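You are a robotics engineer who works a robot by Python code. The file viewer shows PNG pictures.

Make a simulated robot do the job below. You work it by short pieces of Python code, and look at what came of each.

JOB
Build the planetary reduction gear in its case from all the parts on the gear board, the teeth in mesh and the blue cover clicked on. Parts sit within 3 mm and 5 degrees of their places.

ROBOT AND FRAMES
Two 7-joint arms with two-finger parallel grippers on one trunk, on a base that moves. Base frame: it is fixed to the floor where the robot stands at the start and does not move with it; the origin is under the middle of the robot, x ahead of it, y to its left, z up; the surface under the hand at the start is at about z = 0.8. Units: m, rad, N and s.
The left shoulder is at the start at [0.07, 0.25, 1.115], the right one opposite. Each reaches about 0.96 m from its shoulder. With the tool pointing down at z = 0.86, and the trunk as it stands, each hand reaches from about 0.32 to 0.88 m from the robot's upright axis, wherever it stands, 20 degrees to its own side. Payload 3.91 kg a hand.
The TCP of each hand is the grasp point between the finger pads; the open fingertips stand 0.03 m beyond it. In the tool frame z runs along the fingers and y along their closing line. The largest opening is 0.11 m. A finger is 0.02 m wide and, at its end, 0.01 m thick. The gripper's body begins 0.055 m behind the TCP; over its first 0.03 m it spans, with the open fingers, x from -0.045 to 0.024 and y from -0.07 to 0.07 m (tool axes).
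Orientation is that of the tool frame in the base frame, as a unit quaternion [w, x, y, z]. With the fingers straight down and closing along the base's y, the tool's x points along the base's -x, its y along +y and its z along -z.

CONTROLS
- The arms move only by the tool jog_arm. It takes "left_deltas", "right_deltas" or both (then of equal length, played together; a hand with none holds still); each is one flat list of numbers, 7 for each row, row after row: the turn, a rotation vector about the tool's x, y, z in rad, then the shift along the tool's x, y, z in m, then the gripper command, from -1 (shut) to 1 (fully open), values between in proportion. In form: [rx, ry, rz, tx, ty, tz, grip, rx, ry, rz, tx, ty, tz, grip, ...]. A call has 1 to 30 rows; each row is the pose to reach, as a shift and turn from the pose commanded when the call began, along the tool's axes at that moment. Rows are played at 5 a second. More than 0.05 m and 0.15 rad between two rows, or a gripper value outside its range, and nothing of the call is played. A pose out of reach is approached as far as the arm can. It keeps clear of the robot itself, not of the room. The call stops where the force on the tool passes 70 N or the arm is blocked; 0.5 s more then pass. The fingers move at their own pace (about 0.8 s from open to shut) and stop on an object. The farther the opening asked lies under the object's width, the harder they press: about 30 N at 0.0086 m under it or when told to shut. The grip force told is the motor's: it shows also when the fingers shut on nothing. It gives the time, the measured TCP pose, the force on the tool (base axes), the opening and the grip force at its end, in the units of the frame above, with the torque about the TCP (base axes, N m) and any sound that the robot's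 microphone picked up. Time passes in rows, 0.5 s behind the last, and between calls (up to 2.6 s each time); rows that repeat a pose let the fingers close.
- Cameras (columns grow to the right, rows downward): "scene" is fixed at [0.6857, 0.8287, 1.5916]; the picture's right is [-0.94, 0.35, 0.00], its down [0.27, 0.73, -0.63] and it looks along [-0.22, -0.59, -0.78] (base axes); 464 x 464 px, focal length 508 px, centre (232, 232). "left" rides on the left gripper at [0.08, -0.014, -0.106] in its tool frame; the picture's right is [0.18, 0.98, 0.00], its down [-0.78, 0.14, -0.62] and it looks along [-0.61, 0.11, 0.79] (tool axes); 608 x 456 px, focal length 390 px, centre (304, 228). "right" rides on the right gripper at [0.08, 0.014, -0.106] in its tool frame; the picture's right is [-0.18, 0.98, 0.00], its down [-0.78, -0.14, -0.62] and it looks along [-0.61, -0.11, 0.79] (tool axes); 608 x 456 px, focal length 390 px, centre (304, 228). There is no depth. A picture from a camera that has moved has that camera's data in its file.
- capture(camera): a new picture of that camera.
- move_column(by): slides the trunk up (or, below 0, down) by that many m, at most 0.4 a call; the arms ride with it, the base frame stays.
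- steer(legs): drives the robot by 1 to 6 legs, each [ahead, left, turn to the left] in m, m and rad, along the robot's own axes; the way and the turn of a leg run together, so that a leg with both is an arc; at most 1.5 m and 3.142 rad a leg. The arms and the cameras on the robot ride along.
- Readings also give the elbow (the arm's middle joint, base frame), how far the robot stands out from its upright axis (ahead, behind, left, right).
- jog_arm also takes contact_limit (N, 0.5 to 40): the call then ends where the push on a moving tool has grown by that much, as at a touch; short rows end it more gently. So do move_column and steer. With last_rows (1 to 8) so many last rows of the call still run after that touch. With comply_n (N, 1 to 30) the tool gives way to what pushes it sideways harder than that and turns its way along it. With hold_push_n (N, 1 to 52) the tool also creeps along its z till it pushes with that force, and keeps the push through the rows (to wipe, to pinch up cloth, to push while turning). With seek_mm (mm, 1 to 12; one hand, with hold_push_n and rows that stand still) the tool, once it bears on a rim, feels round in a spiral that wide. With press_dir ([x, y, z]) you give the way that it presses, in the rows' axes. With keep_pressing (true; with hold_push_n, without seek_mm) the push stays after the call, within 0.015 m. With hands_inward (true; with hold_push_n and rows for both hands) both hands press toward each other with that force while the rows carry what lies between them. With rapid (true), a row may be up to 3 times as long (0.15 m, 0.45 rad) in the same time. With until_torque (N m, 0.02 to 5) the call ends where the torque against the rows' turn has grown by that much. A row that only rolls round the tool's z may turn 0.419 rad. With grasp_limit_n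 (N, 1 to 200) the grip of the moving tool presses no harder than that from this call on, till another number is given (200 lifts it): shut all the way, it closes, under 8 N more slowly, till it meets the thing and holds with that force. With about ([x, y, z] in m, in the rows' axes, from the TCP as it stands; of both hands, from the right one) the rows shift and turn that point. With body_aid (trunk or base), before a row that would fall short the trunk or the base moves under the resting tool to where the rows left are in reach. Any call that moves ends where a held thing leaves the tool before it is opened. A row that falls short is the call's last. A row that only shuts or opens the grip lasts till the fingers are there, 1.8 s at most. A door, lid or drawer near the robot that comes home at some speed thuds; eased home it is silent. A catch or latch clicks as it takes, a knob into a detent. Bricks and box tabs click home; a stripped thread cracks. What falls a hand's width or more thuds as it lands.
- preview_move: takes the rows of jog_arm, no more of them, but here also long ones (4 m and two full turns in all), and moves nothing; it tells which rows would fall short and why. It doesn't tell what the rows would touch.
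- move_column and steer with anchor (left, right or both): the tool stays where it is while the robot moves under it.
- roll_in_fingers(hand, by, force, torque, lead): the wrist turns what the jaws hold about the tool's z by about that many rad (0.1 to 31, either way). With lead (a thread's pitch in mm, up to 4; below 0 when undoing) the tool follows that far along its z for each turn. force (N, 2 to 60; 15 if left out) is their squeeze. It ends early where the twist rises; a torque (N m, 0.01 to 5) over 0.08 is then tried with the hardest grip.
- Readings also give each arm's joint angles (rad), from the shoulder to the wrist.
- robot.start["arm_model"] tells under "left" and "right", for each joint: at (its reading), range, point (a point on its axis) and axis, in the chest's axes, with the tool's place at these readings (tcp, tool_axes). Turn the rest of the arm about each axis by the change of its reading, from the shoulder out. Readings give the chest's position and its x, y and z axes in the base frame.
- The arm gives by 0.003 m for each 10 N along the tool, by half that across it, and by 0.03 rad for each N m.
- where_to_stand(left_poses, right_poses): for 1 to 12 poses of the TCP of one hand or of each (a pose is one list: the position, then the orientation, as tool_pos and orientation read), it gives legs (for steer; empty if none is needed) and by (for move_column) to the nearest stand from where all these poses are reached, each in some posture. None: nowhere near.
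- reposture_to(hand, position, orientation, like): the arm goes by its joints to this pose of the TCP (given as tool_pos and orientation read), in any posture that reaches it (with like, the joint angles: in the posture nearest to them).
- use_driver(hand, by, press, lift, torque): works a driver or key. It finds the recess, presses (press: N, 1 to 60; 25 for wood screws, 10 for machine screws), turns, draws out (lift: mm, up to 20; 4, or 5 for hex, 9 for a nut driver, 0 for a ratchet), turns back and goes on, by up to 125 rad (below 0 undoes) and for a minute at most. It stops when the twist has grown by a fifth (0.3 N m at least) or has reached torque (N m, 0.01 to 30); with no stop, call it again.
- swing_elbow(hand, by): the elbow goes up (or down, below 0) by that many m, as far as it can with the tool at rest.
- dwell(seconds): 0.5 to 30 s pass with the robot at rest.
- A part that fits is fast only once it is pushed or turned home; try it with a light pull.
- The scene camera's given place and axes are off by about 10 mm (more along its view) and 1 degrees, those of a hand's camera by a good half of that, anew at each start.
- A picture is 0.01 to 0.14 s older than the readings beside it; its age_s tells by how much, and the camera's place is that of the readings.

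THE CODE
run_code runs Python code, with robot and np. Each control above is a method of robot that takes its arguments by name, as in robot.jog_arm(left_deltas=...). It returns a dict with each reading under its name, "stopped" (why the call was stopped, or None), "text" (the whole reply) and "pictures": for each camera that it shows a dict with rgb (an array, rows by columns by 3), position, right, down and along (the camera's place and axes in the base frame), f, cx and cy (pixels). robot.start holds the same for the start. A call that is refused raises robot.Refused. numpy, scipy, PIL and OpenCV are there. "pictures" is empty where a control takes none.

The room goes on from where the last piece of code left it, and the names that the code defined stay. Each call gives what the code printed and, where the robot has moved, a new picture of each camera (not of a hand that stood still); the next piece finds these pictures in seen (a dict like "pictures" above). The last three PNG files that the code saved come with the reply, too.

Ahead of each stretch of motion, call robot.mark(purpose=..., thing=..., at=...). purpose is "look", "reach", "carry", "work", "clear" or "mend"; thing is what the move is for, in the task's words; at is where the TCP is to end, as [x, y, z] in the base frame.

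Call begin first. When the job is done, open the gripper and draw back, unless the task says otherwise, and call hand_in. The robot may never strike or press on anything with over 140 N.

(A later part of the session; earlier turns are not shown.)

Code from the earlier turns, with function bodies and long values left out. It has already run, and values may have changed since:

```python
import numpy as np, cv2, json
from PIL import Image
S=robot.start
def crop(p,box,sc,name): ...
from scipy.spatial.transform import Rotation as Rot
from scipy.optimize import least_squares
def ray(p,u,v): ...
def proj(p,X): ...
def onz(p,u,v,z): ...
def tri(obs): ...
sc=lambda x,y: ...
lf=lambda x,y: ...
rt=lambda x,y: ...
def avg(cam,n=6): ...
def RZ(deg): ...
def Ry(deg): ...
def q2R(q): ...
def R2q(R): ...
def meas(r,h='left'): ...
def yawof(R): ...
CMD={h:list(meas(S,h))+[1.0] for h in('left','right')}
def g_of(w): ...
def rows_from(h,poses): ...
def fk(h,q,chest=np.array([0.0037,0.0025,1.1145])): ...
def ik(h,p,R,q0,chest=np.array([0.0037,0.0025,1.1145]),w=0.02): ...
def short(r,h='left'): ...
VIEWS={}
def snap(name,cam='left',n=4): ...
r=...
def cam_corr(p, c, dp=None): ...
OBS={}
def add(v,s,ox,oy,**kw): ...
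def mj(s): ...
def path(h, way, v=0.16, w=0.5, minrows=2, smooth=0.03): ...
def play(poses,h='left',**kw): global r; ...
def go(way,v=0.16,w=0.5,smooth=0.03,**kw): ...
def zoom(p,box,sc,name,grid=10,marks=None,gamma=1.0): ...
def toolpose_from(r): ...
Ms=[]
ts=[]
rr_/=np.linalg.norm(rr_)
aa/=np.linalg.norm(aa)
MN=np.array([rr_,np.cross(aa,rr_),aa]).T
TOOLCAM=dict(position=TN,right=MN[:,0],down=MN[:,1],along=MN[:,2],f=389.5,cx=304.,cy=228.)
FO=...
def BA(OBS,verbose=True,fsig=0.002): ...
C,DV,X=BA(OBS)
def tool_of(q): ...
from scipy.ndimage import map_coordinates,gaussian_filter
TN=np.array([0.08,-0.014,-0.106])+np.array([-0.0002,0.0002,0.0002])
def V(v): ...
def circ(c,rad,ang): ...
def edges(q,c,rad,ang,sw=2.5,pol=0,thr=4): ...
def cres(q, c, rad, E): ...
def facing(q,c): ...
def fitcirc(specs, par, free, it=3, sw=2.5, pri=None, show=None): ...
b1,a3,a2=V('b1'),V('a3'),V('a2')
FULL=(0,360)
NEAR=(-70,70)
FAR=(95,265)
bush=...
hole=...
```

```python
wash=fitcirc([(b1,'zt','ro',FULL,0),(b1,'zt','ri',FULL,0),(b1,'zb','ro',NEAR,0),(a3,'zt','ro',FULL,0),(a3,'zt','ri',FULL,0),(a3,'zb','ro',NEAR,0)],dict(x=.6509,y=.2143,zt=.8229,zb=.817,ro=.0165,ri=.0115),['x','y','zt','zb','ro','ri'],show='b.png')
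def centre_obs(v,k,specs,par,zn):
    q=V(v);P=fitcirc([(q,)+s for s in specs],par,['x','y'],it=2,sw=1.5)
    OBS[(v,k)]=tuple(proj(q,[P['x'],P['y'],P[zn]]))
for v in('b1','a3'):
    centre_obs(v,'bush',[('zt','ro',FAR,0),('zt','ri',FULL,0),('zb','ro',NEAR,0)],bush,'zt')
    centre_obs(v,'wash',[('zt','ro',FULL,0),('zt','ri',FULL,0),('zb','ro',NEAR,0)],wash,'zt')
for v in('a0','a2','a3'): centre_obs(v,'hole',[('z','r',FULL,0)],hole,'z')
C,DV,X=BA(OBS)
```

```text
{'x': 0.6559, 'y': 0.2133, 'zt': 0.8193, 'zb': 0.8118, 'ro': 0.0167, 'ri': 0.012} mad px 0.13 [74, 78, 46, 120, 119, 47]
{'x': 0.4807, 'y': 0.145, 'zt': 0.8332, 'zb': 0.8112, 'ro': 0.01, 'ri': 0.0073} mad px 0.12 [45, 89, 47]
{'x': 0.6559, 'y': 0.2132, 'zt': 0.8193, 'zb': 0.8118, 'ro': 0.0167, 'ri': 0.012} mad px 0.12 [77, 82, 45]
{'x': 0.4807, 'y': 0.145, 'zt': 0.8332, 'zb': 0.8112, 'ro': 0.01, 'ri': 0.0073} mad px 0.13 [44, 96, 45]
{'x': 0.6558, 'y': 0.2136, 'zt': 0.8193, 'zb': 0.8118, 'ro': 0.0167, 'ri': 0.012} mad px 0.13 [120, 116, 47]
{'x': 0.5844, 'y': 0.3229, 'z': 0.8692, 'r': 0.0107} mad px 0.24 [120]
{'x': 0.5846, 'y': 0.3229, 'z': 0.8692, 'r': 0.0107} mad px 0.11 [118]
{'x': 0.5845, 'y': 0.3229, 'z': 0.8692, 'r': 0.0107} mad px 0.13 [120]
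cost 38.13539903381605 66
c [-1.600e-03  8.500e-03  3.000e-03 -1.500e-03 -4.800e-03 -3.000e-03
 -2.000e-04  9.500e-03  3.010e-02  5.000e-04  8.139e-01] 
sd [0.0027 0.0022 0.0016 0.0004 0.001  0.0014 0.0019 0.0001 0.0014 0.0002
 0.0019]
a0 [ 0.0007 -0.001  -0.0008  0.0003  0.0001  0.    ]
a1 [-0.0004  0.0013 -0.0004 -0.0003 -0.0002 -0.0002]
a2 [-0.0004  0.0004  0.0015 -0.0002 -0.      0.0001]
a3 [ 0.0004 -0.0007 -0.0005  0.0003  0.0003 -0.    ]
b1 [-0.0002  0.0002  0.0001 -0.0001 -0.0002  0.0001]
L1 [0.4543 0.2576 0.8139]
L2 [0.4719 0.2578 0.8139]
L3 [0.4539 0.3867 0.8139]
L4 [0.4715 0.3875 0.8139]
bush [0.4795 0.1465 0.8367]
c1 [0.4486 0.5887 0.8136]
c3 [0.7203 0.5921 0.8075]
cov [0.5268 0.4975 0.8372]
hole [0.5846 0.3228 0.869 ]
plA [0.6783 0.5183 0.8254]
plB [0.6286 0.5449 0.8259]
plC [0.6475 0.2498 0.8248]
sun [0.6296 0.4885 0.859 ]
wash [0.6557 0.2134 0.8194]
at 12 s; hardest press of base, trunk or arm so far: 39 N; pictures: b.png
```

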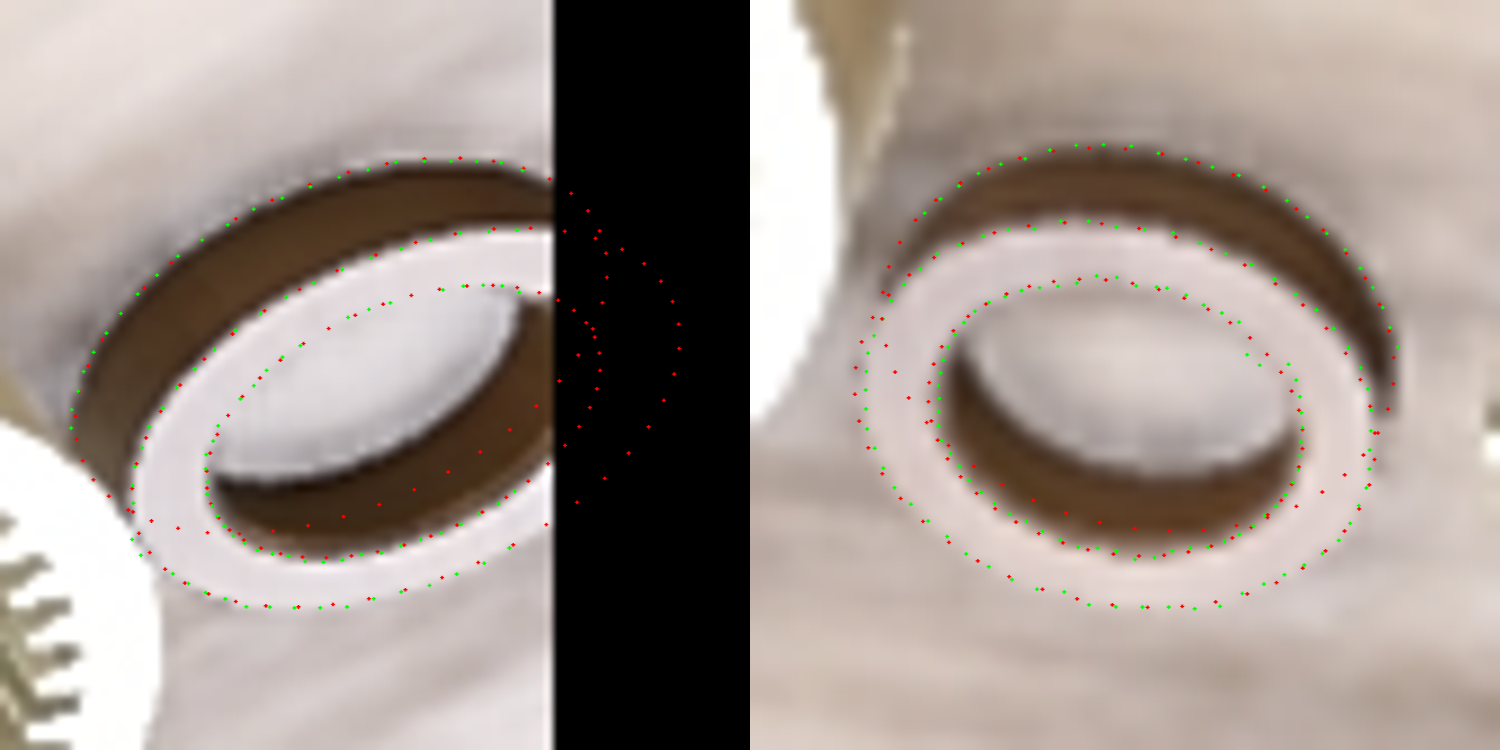

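```python
robot.mark(purpose='reach',thing='brass bush',at=[0.4804,0.1454,0.855])
pg=np.array([0.4804,0.1454,0.855])
ps=path('left',[(pg,Ry(-60),g_of(0.034))],v=0.06)
ps+=[(pg,Ry(-60),-1.0)]
play(ps)
p=snap('b2');zoom(p,(200,110,420,260),5,'a.png',gamma=0.8);
```

```text
t 13.4 stop: None pos [0.4811 0.1456 0.8566] yaw -60.0 tilt [-0.001 -0.002] F [0.7, -0.2, 0.0] M [-0.01, 0.01, 0.01] w 0.0187 gf 29.9
   | left joints allow a turn about the tool's z of: [3.142, -2.793]
   | hardest press of base, trunk or arm so far: 39 N
   | stops so far: 1
   cmd-meas mm [-0.7 -0.2 -1.6]
at 13 s; hardest press of base, trunk or arm so far: 39 N; pictures: scene, left, a.png
```

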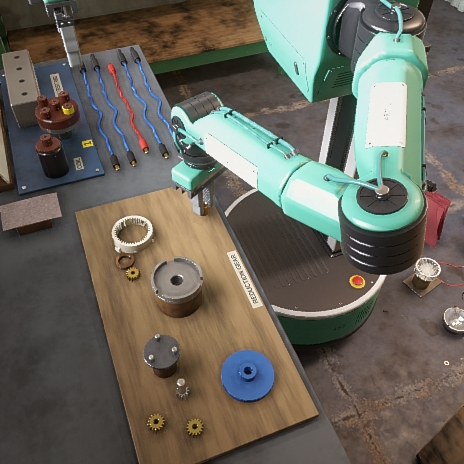

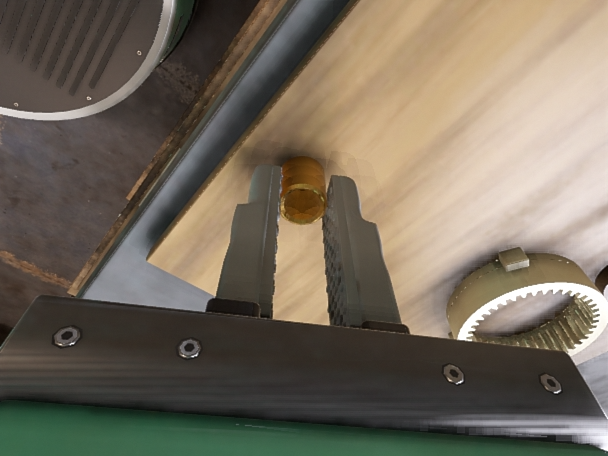

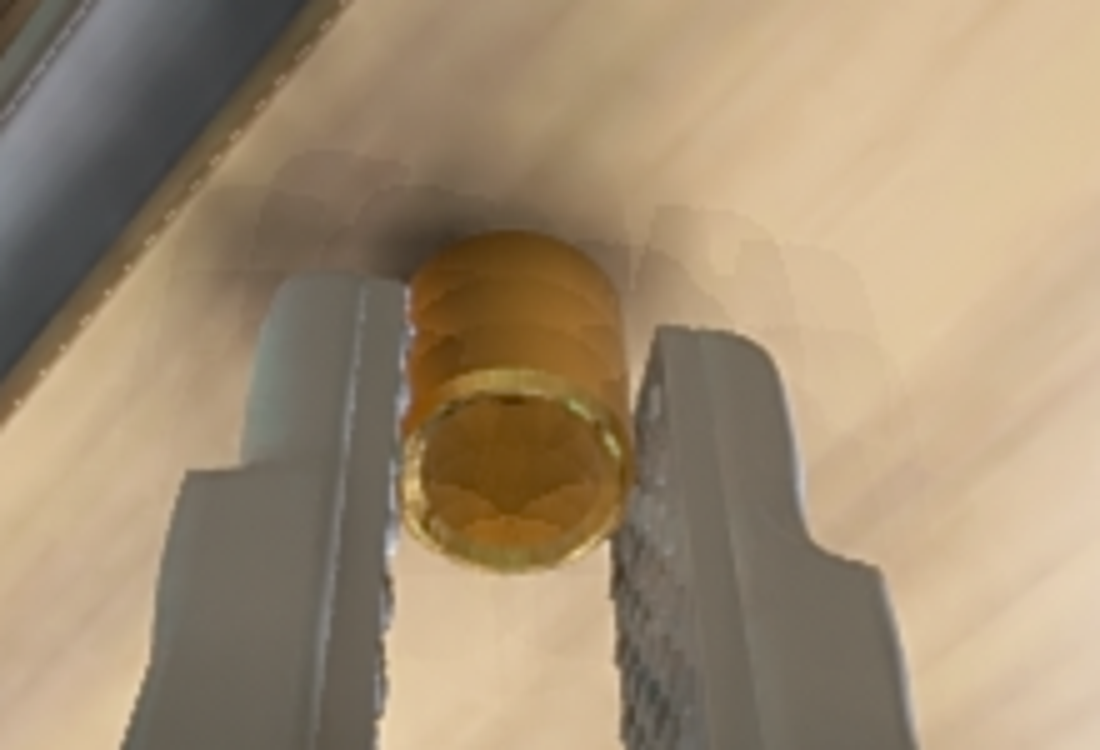

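```python
robot.mark(purpose='carry',thing='brass bush',at=[0.5846,0.3228,0.905])
go([((0.483,0.150,0.90),Ry(-60),-1),((0.535,0.24,0.95),Ry(-60),-1),((0.5846,0.3228,0.935),Ry(-60),-1)],v=0.14,smooth=0.025)
p=snap('b3');zoom(p,(160,30,460,300),4,'a.png',gamma=1.0);
```

```text
t 16.1 stop: None pos [0.5849 0.3251 0.9339] yaw -59.8 tilt [-0.002 -0.003] F [0.4, 0.1, -0.4] M [0.01, -0.01, -0.01] w 0.0187 gf 30.0
   | left joints allow a turn about the tool's z of: [2.618, -3.316]
   | hardest press of base, trunk or arm so far: 39 N
   | stops so far: 1
   cmd-meas mm [-0.3 -2.3  1.1]
at 16 s; hardest press of base, trunk or arm so far: 39 N; pictures: scene, left, a.png
```

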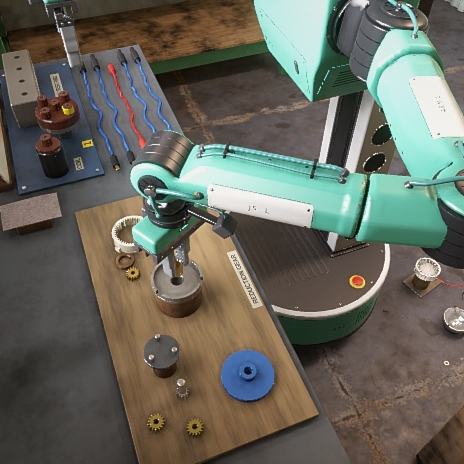

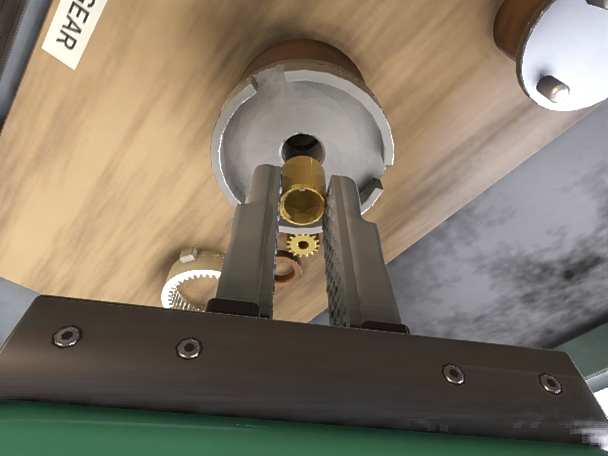

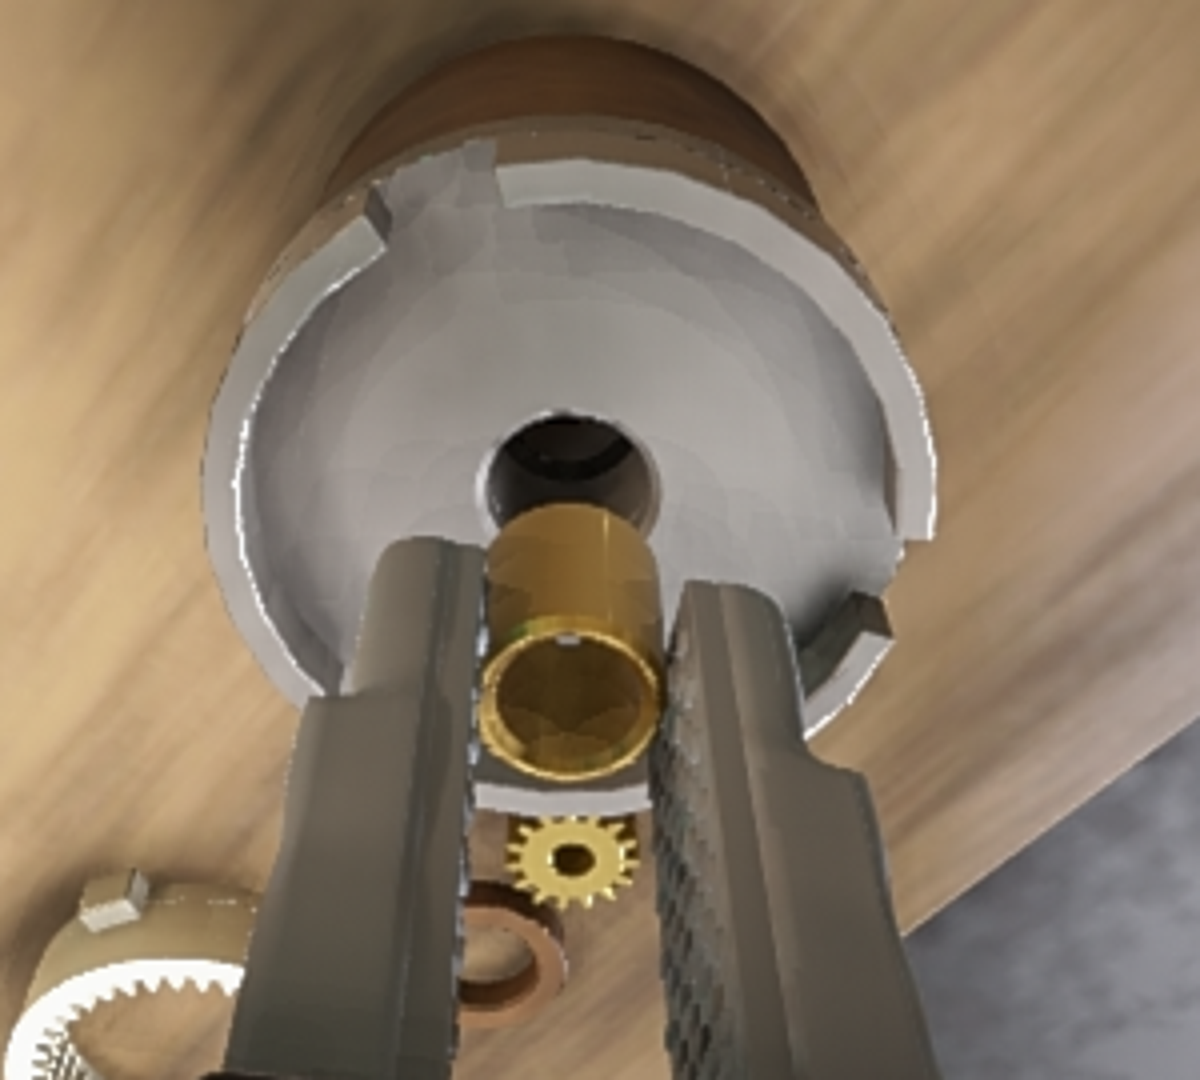

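```python
print(tool_of(VIEWS['b3'])[0].round(4),CMD['left'][0],tool_of(VIEWS['b2'])[0].round(4))
zoom(VIEWS['b3'],(30,20,110,90),10,'c.png')
add('b3',4,160,30,plC=(573,858))
q=V('b3')
h3=fitcirc([(q,'z','r',(-100,100),0)],hole,['x','y','r'],show='a.png',sw=4)
OBS[('b3','hole')]=tuple(proj(q,[h3['x'],h3['y'],h3['z']]))
bh=fitcirc([(q,'zt','ro',(120,240),0),(q,'zt','ri',FULL,0),(q,lambda P:P['zt']-0.022,'ro',(-60,60),0)],dict(x=.5846,y=.3235,zt=.935-0.021,ro=.01,ri=.0073),['x','y','zt','ri'],show='b.png',sw=5)
```

```text
[0.5843 0.3244 0.935 ] [0.5846 0.3228 0.935 ] [0.4803 0.1466 0.8568]
{'x': 0.5854, 'y': 0.323, 'z': 0.8692, 'r': 0.0107} mad px 0.22 [62]
{'x': 0.5843, 'y': 0.3238, 'zt': 0.9144, 'ro': 0.01, 'ri': 0.0088} mad px 0.26 [34, 92, 40]
at 16 s; hardest press of base, trunk or arm so far: 39 N; pictures: c.png, a.png, b.png
```

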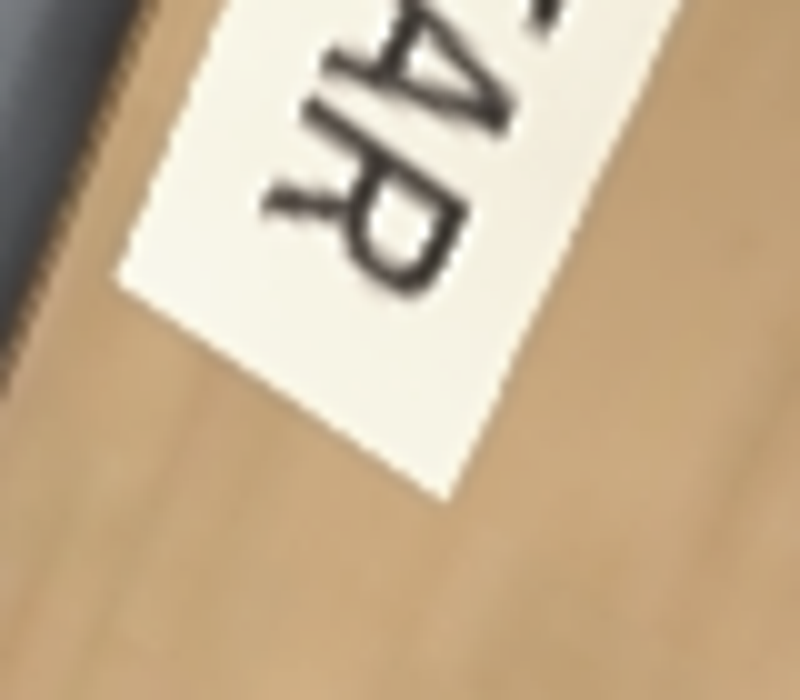

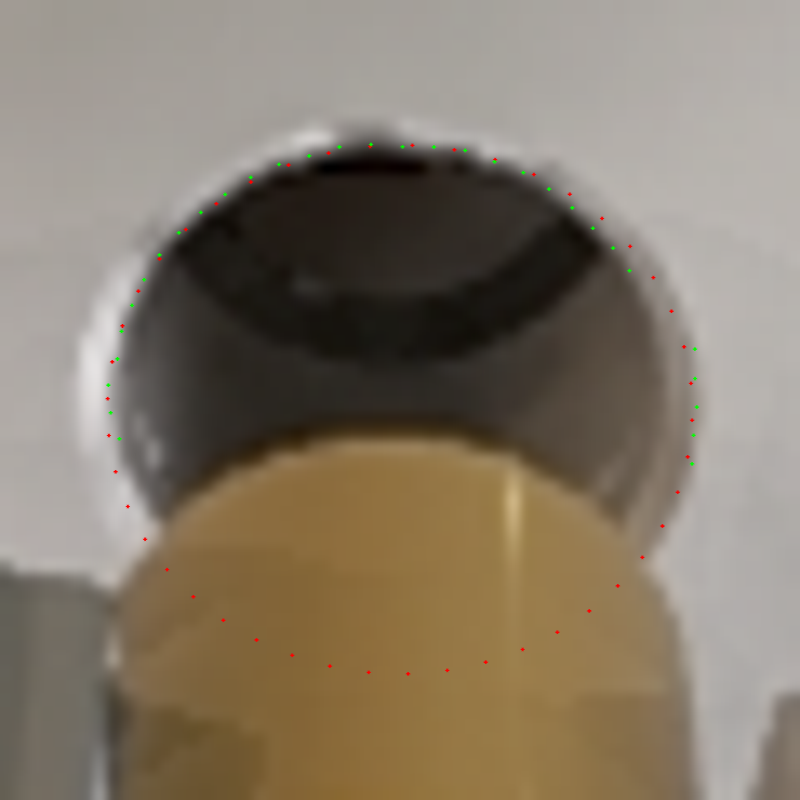

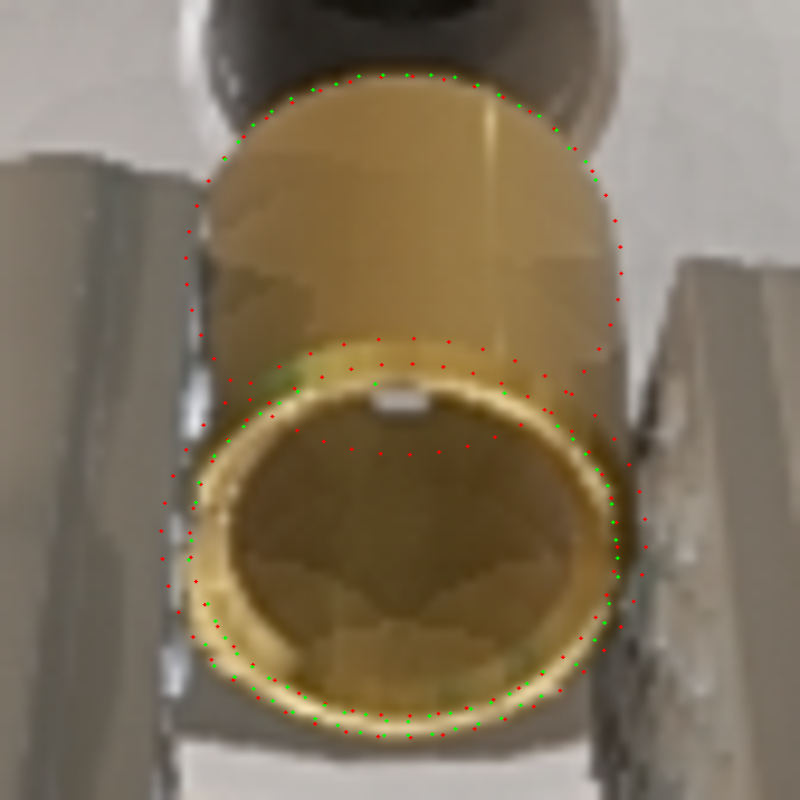

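```python
add('b3',10,30,20,L1=(112,280),L2=(447,502))
C,DV,X=BA(OBS)
q=V('b3')
case=fitcirc([(q,'zr','ro',[(-110,-42),(-8,90)],0),(q,'zr','ri',[(-110,-42),(-8,90)],0),(V('a2'),'zr','ro',[(70,150),(190,270)],0),(V('a3'),'zr','ro',[(100,160),(200,260)],0)],dict(x=X['hole'][0],y=X['hole'][1],zr=.877,ro=.044,ri=.039),['x','y','zr','ro','ri'],show='a.png',sw=4)
led=fitcirc([(q,'z','r',(140,220),0)],dict(x=X['hole'][0],y=X['hole'][1],z=.850,r=.0101),['z'],sw=3,show='b.png')
```

```text
cost 42.32079952250719 74
c [-3.100e-03  8.600e-03  3.600e-03 -1.600e-03 -5.100e-03 -3.100e-03
 -3.000e-04  9.500e-03  3.010e-02  6.000e-04  8.134e-01] 
sd [0.0022 0.0019 0.0015 0.0003 0.0009 0.0014 0.0019 0.0001 0.0014 0.0002
 0.0017]
a0 [ 0.0008 -0.0009 -0.0008  0.0002  0.0001  0.0001]
a1 [-0.0003  0.0013 -0.0005 -0.0004 -0.0001 -0.0002]
a2 [-0.0005  0.0004  0.0013 -0.0002 -0.0001  0.0001]
a3 [ 0.0004 -0.0007 -0.0006  0.0005  0.0002 -0.0001]
b1 [-0.0002  0.0001  0.0001 -0.     -0.0002  0.0001]
b3 [-0.0002 -0.      0.0001 -0.0001  0.      0.0001]
L1 [0.4546 0.2577 0.8135]
L2 [0.4725 0.2578 0.8132]
L3 [0.4543 0.3869 0.8134]
L4 [0.472  0.3877 0.8134]
bush [0.48   0.1461 0.8356]
c1 [0.4492 0.5892 0.8133]
c3 [0.7212 0.5925 0.8075]
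cov [0.5273 0.4978 0.8371]
hole [0.5854 0.3228 0.8686]
plA [0.6791 0.5186 0.8254]
plB [0.6293 0.5453 0.8259]
plC [0.6478 0.2498 0.8247]
sun [0.6303 0.4887 0.859 ]
wash [0.6558 0.2133 0.8198]
{'x': 0.585, 'y': 0.3228, 'zr': 0.879, 'ro': 0.0424, 'ri': 0.0381} mad px 0.17 [46, 44, 42, 40]
{'x': 0.5854, 'y': 0.3228, 'z': 0.8515, 'r': 0.0101} mad px 0.15 [16]
at 16 s; hardest press of base, trunk or arm so far: 39 N; pictures: a.png, b.png
```

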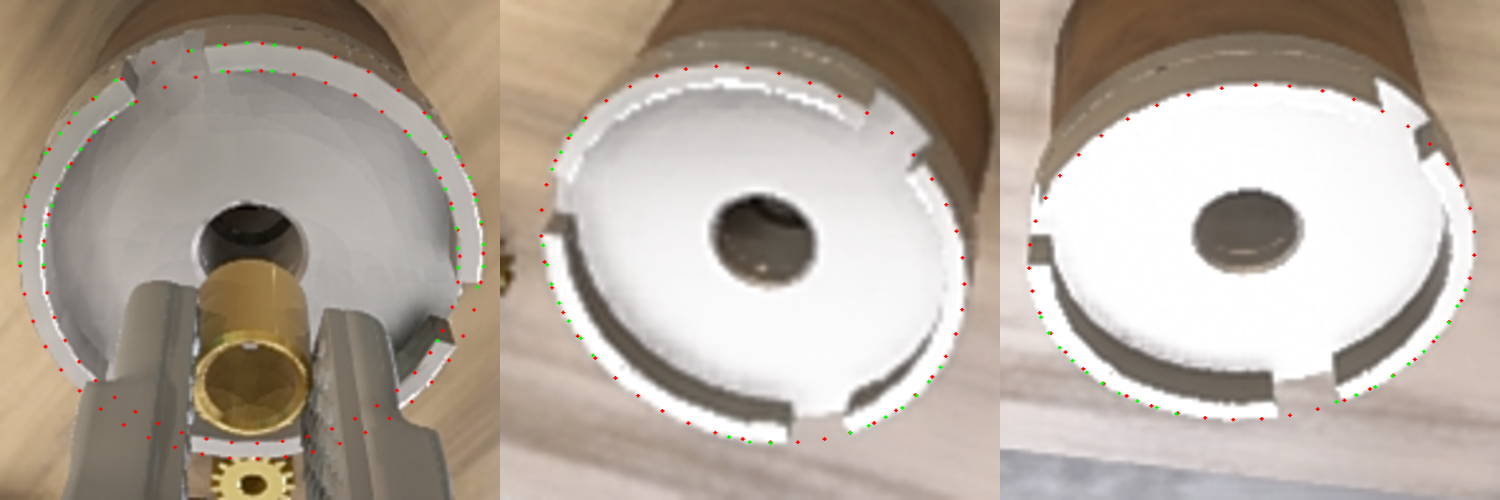

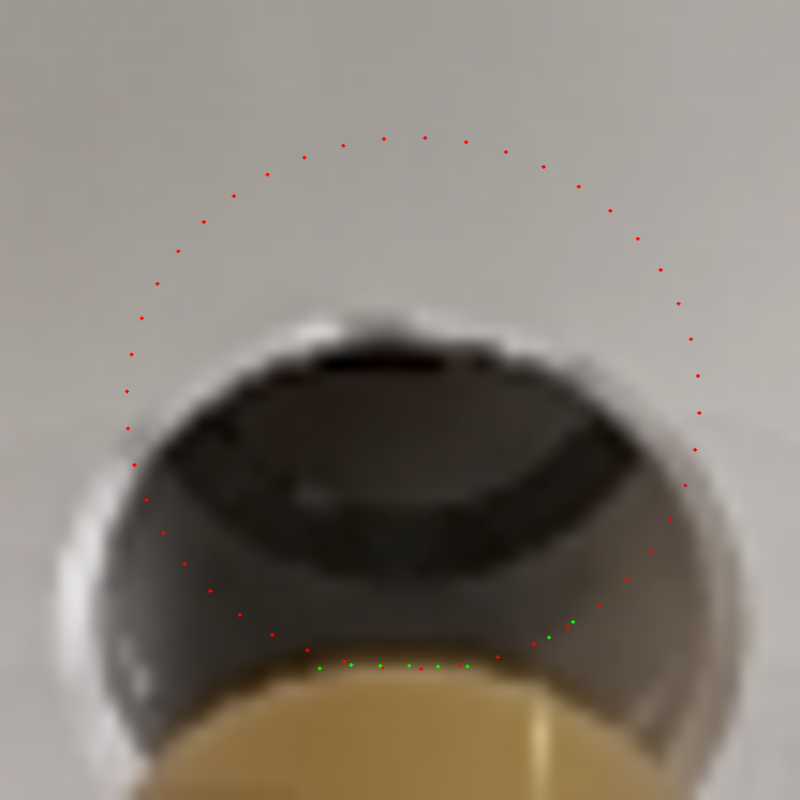

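```python
q=V('b3')
bh=fitcirc([(q,'zt','ro',(120,240),0),(q,'zt','ri',FULL,0),(q,lambda P:P['zt']-0.022,'ro',(-60,60),0)],dict(bh,zt=0.9138),['x','y','ri'],sw=2)
CASE=np.array([0.5852,0.3228]);ZF=0.8686
d=CASE-np.array([bh['x'],bh['y']]);print(d)
p0=CMD['left'][0].copy();p1=p0+[d[0],d[1],0]
robot.mark(purpose='carry',thing='brass bush',at=[float(p1[0]),float(p1[1]),0.9])
ps=[(np.r_[p1[:2],z],Ry(-60),-1) for z in (0.930,0.925,0.920,0.916,0.913,0.910,0.907,0.904,0.902,0.9005)]
play(ps,contact_limit=12)
p=snap('b4');zoom(p,(160,30,460,300),4,'a.png',gamma=1.0);print(tool_of(p)[0].round(4))
```

```text
{'x': 0.5844, 'y': 0.3234, 'zt': 0.9138, 'ro': 0.01, 'ri': 0.0088} mad px 0.30 [37, 109, 40]
[ 0.00077937 -0.00059191]
t 18.4 stop: None pos [0.5845 0.3213 0.9018] yaw -59.8 tilt [-0.003 -0.001] F [-0.4, 1.9, 0.3] M [0.11, 0.0, -0.01] w 0.0187 gf 29.9
   | left joints allow a turn about the tool's z of: [2.618, -3.316]
   | hardest press of base, trunk or arm so far: 39 N
   | stops so far: 1
   cmd-meas mm [ 0.9  0.9 -1.3]
[0.5849 0.3215 0.901 ]
at 18 s; hardest press of base, trunk or arm so far: 39 N; pictures: scene, left, a.png
```

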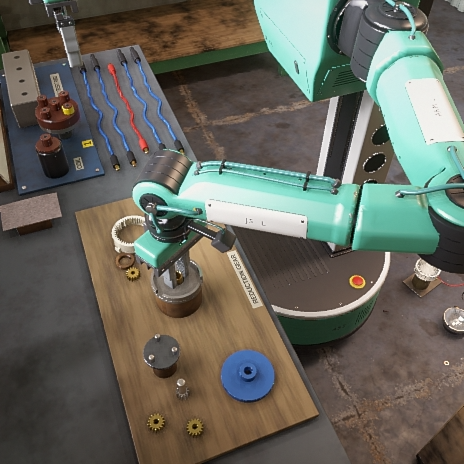

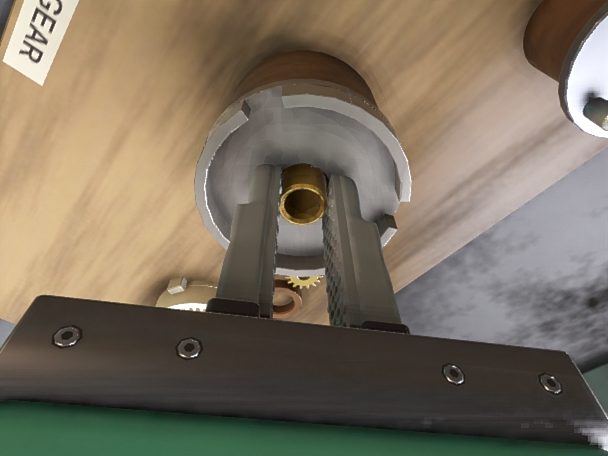

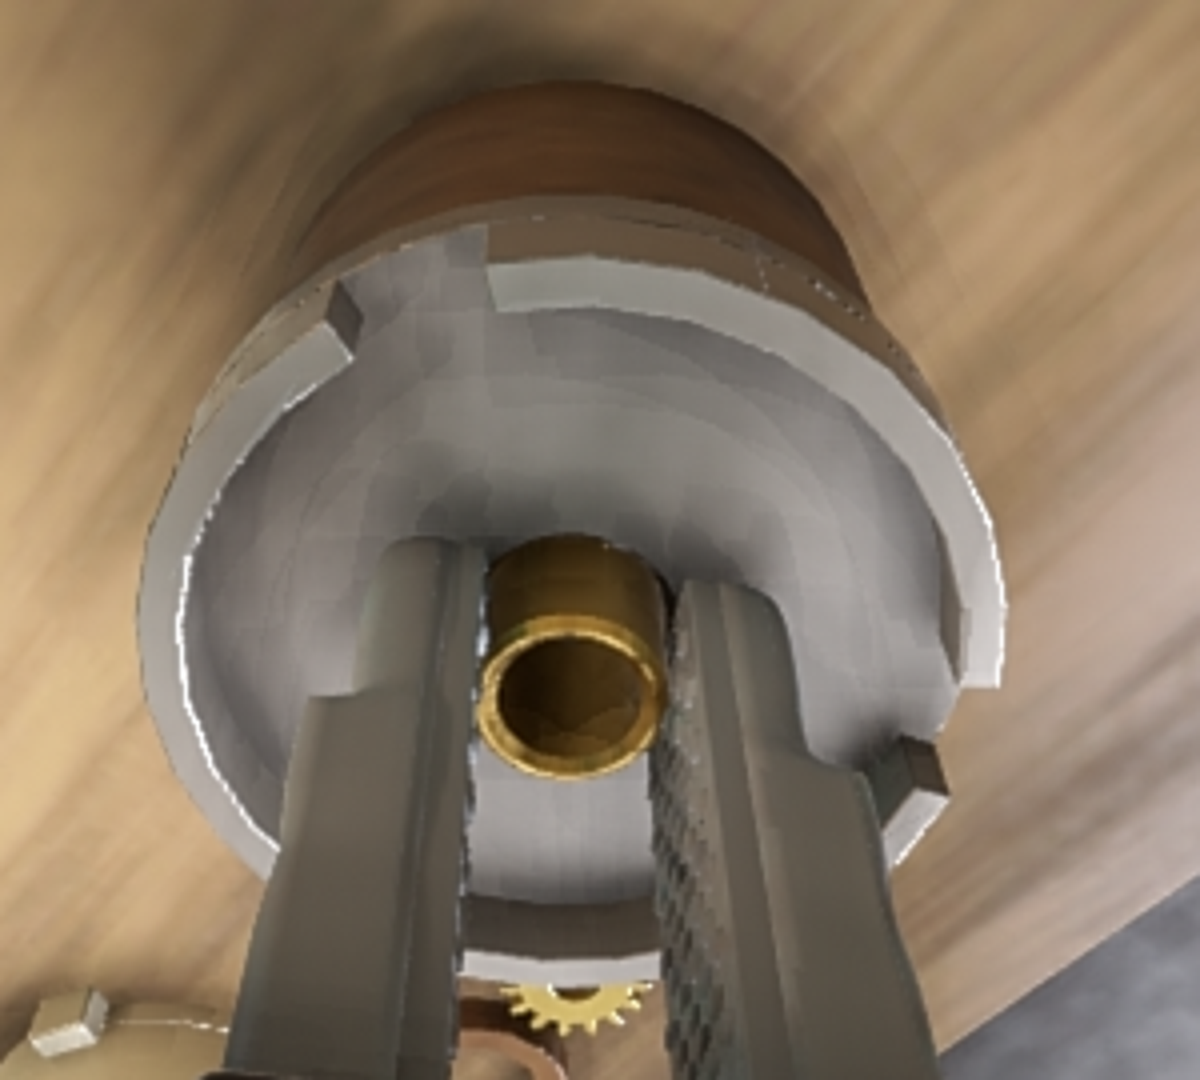

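```python
p0=CMD['left'][0].copy()
robot.mark(purpose='clear',thing='brass bush',at=[float(p0[0]),float(p0[1]),0.916])
g=g_of(0.028)
ps=[(p0,Ry(-60),g),(p0+[0,0,0.004],Ry(-60),g),(p0+[0,0,0.011],Ry(-60),g),(p0+[0,0,0.015],Ry(-60),g)]
play(ps)
p=snap('b5');zoom(p,(160,30,460,300),4,'a.png',gamma=1.0);print(tool_of(p)[0].round(4))
```

```text
t 19.9 stop: None pos [0.5855 0.3221 0.9147] yaw -59.8 tilt [-0.003 -0.001] F [0.4, -0.5, -0.5] M [0.02, 0.0, 0.02] w 0.0277 gf 0.0
   | left joints allow a turn about the tool's z of: [2.618, -3.316]
   | hardest press of base, trunk or arm so far: 39 N
   | stops so far: 1
   cmd-meas mm [-0.1  0.1  0.8]
[0.5852 0.3229 0.9147]
at 20 s; hardest press of base, trunk or arm so far: 39 N; pictures: scene, left, a.png
```

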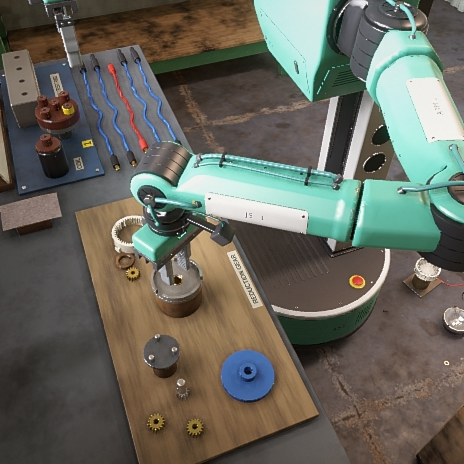

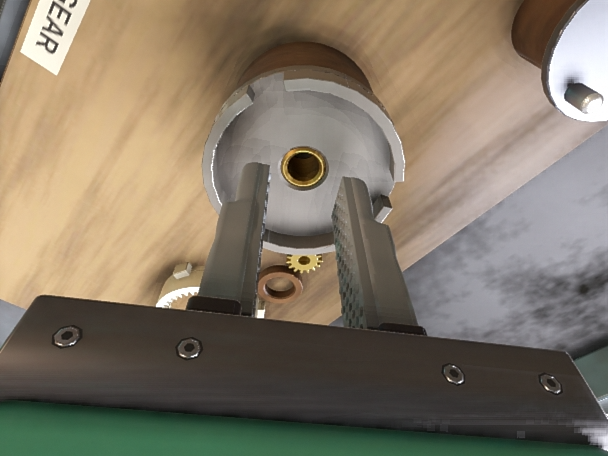

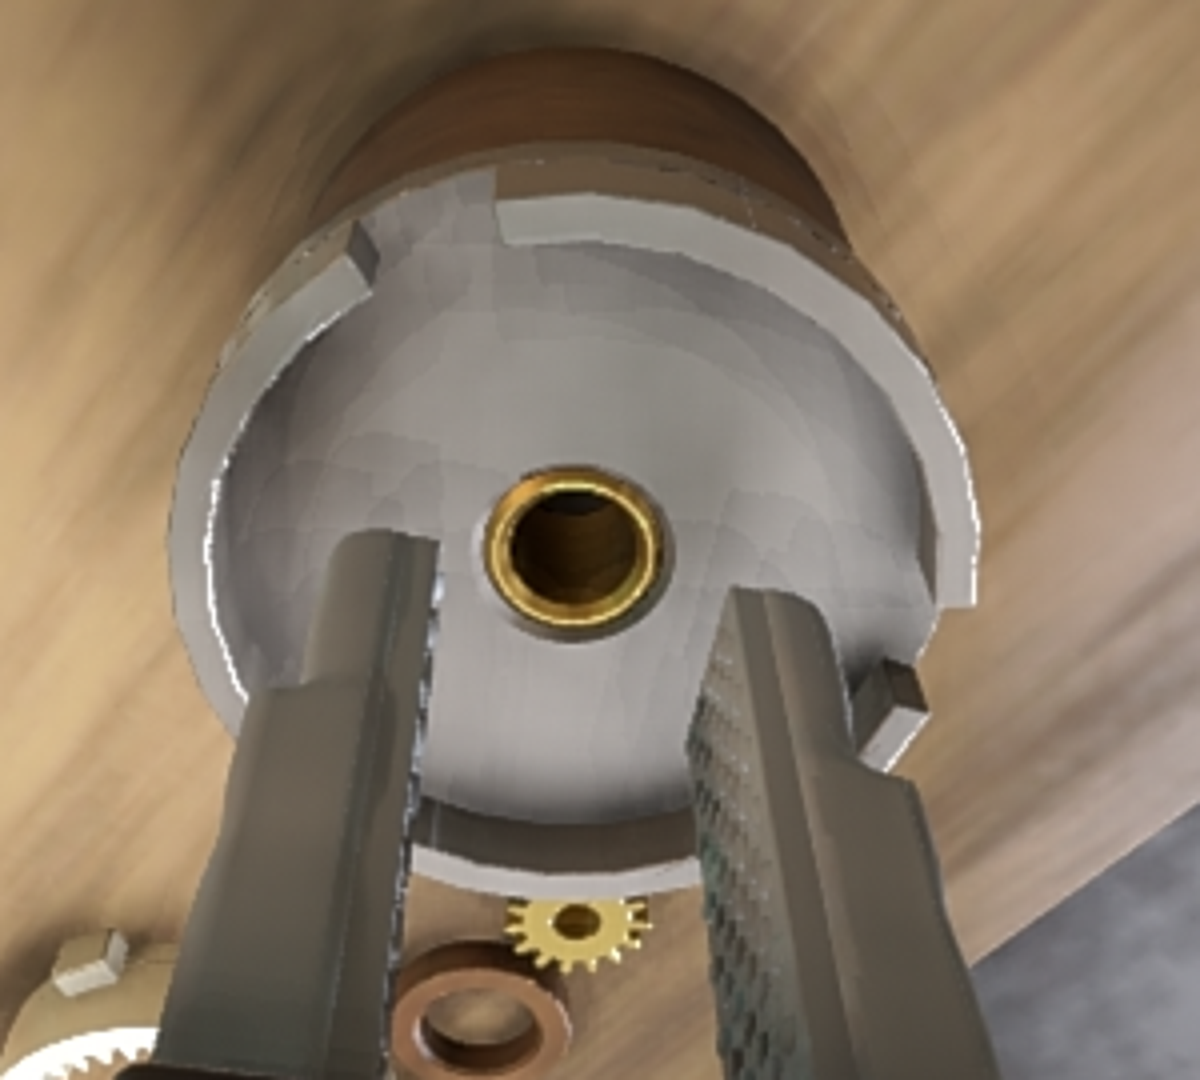

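```python
ZB=0.813
b1,b2,a0,a1,a2,a3,b3,b5=[V(v) for v in('b1','b2','a0','a1','a2','a3','b3','b5')]
c0=tri([(b1,501,283),(a2,104,143)])[0];print(c0)
ring=fitcirc([(b1,'zt','ro',[(-40,30),(70,170)],0),(b1,'zb','ro',[(-30,-10),(15,60)],0),(a1,'zt','ro',FULL,0),(a1,'zb','ro',(-60,20),0),(b2,'zt','ro',(-60,50),0),(b2,'zb','ro',[(-60,-15),(15,50)],0)],dict(x=c0[0],y=c0[1],zt=c0[2],zb=ZB,ro=.0375),['x','y','zt','zb','ro'],show='a.png',sw=5,it=4)
c0=tri([(a0,792/3,30+648/3),(a2,789/2.4,574/2.4),(a1,583/2.4,618/2.4)])[0];print(c0)
c0=onz(a2,789/2.4,574/2.4,0.868)
car=fitcirc([(a2,'zt','ro',FULL,0),(a0,'zt','ro',FULL,0),(a1,'zt','ro',FULL,0)],dict(x=c0[0],y=c0[1],zt=c0[2],ro=.0285),['x','y','zt','ro'],show='b.png',sw=3,it=4)
im=np.hstack([zoom(VIEWS['b3'],(480,0,608,128),5,None,gamma=0.8),zoom(VIEWS['b5'],(480,0,608,128),5,None,gamma=0.8)]);Image.fromarray(im).save('c.png')
```

```text
[0.61927859 0.1651745  0.840504  ]
{'x': 0.6254, 'y': 0.1613, 'zt': 0.8352, 'zb': 0.8067, 'ro': 0.0378} mad px 0.24 [42, 3, 100, 9, 37, 14]
[0.64257134 0.43677105 0.86734632]
{'x': 0.6434, 'y': 0.4369, 'zt': 0.869, 'ro': 0.0274} mad px 0.13 [120, 117, 116]
at 20 s; hardest press of base, trunk or arm so far: 39 N; pictures: a.png, b.png, c.png
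```

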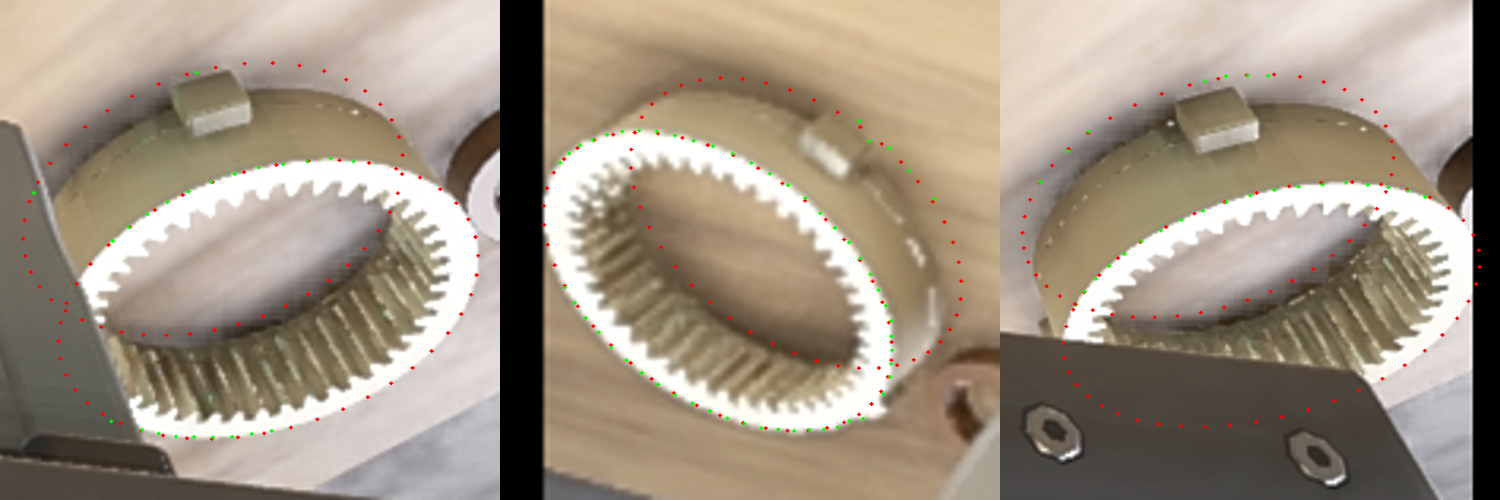

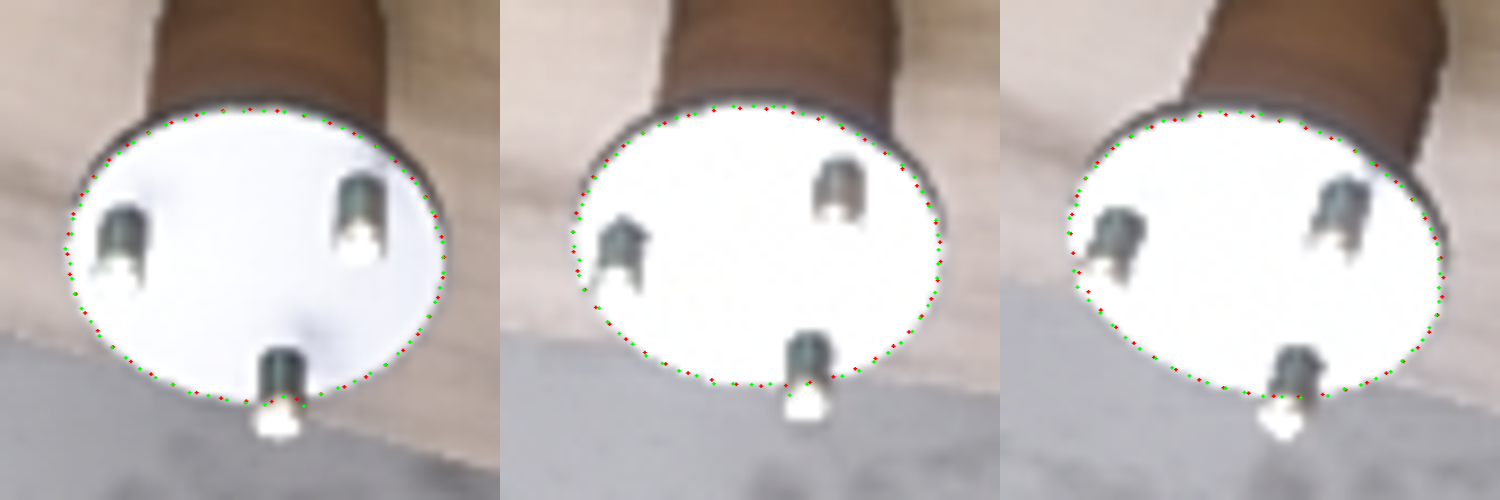

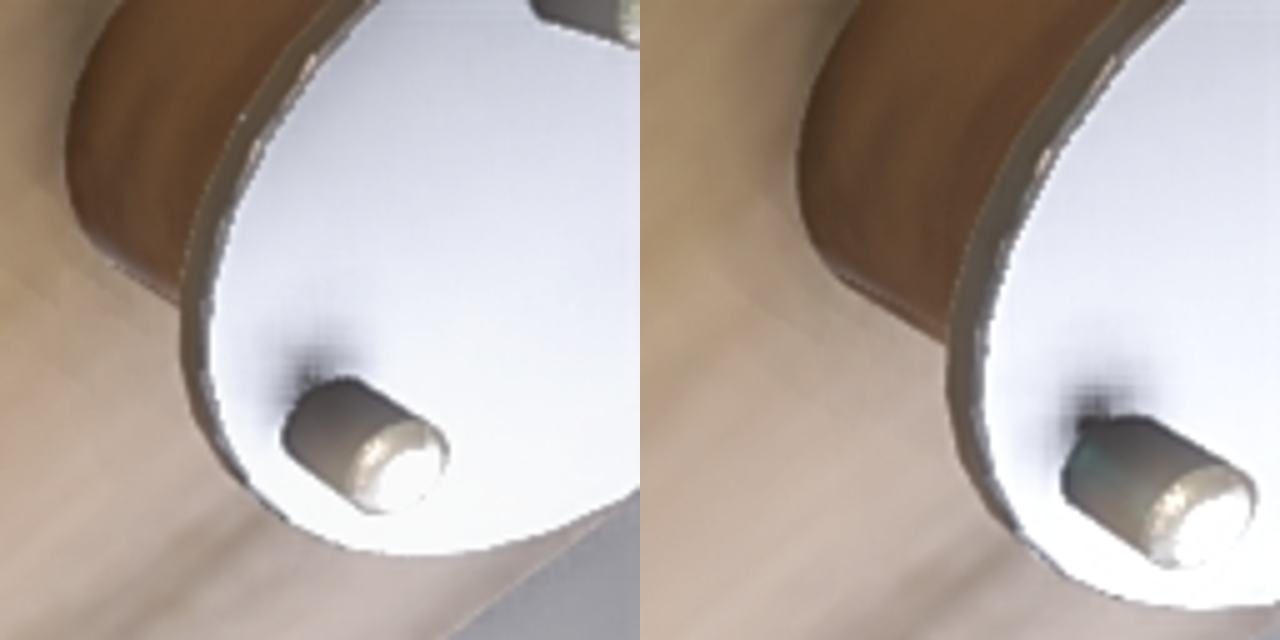

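```python
robot.mark(purpose='reach',thing='thrust washer',at=[0.6558,0.2133,0.8445])
g=g_of(0.046)
go([((0.595,0.307,0.935),Ry(-66),g),((0.645,0.23,0.925),Ry(-95),g),((0.6558,0.2133,0.878),Ry(-102),g)],v=0.12,smooth=0.025)
p=snap('c1');zoom(p,(130,30,490,320),3.5,'a.png',gamma=1.0);print(tool_of(p)[0].round(4))
q=V('c1')
w1=fitcirc([(q,'zt','ro',FULL,0),(q,'zt','ri',FULL,0),(q,'zb','ro',NEAR,0)],dict(wash,zt=0.8198,zb=0.813),['x','y','ro','ri','zb'],show='b.png',sw=5)
```

```text
t 22.6 stop: None pos [0.6549 0.2144 0.8767] yaw -102.1 tilt [ 0.001 -0.002] F [0.1, -0.6, -0.7] M [0.04, 0.02, 0.03] w 0.0457 gf 0.0
   | left joints allow a turn about the tool's z of: [1.92, -3.84]
   | hardest press of base, trunk or arm so far: 39 N
   | stops so far: 1
   cmd-meas mm [ 0.9 -1.1  1.3]
[0.654  0.2145 0.8777]
{'x': 0.6544, 'y': 0.214, 'zt': 0.8198, 'zb': 0.813, 'ro': 0.0168, 'ri': 0.011} mad px 0.28 [116, 99, 43]
at 23 s; hardest press of base, trunk or arm so far: 39 N; pictures: scene, left, a.png, b.png
```

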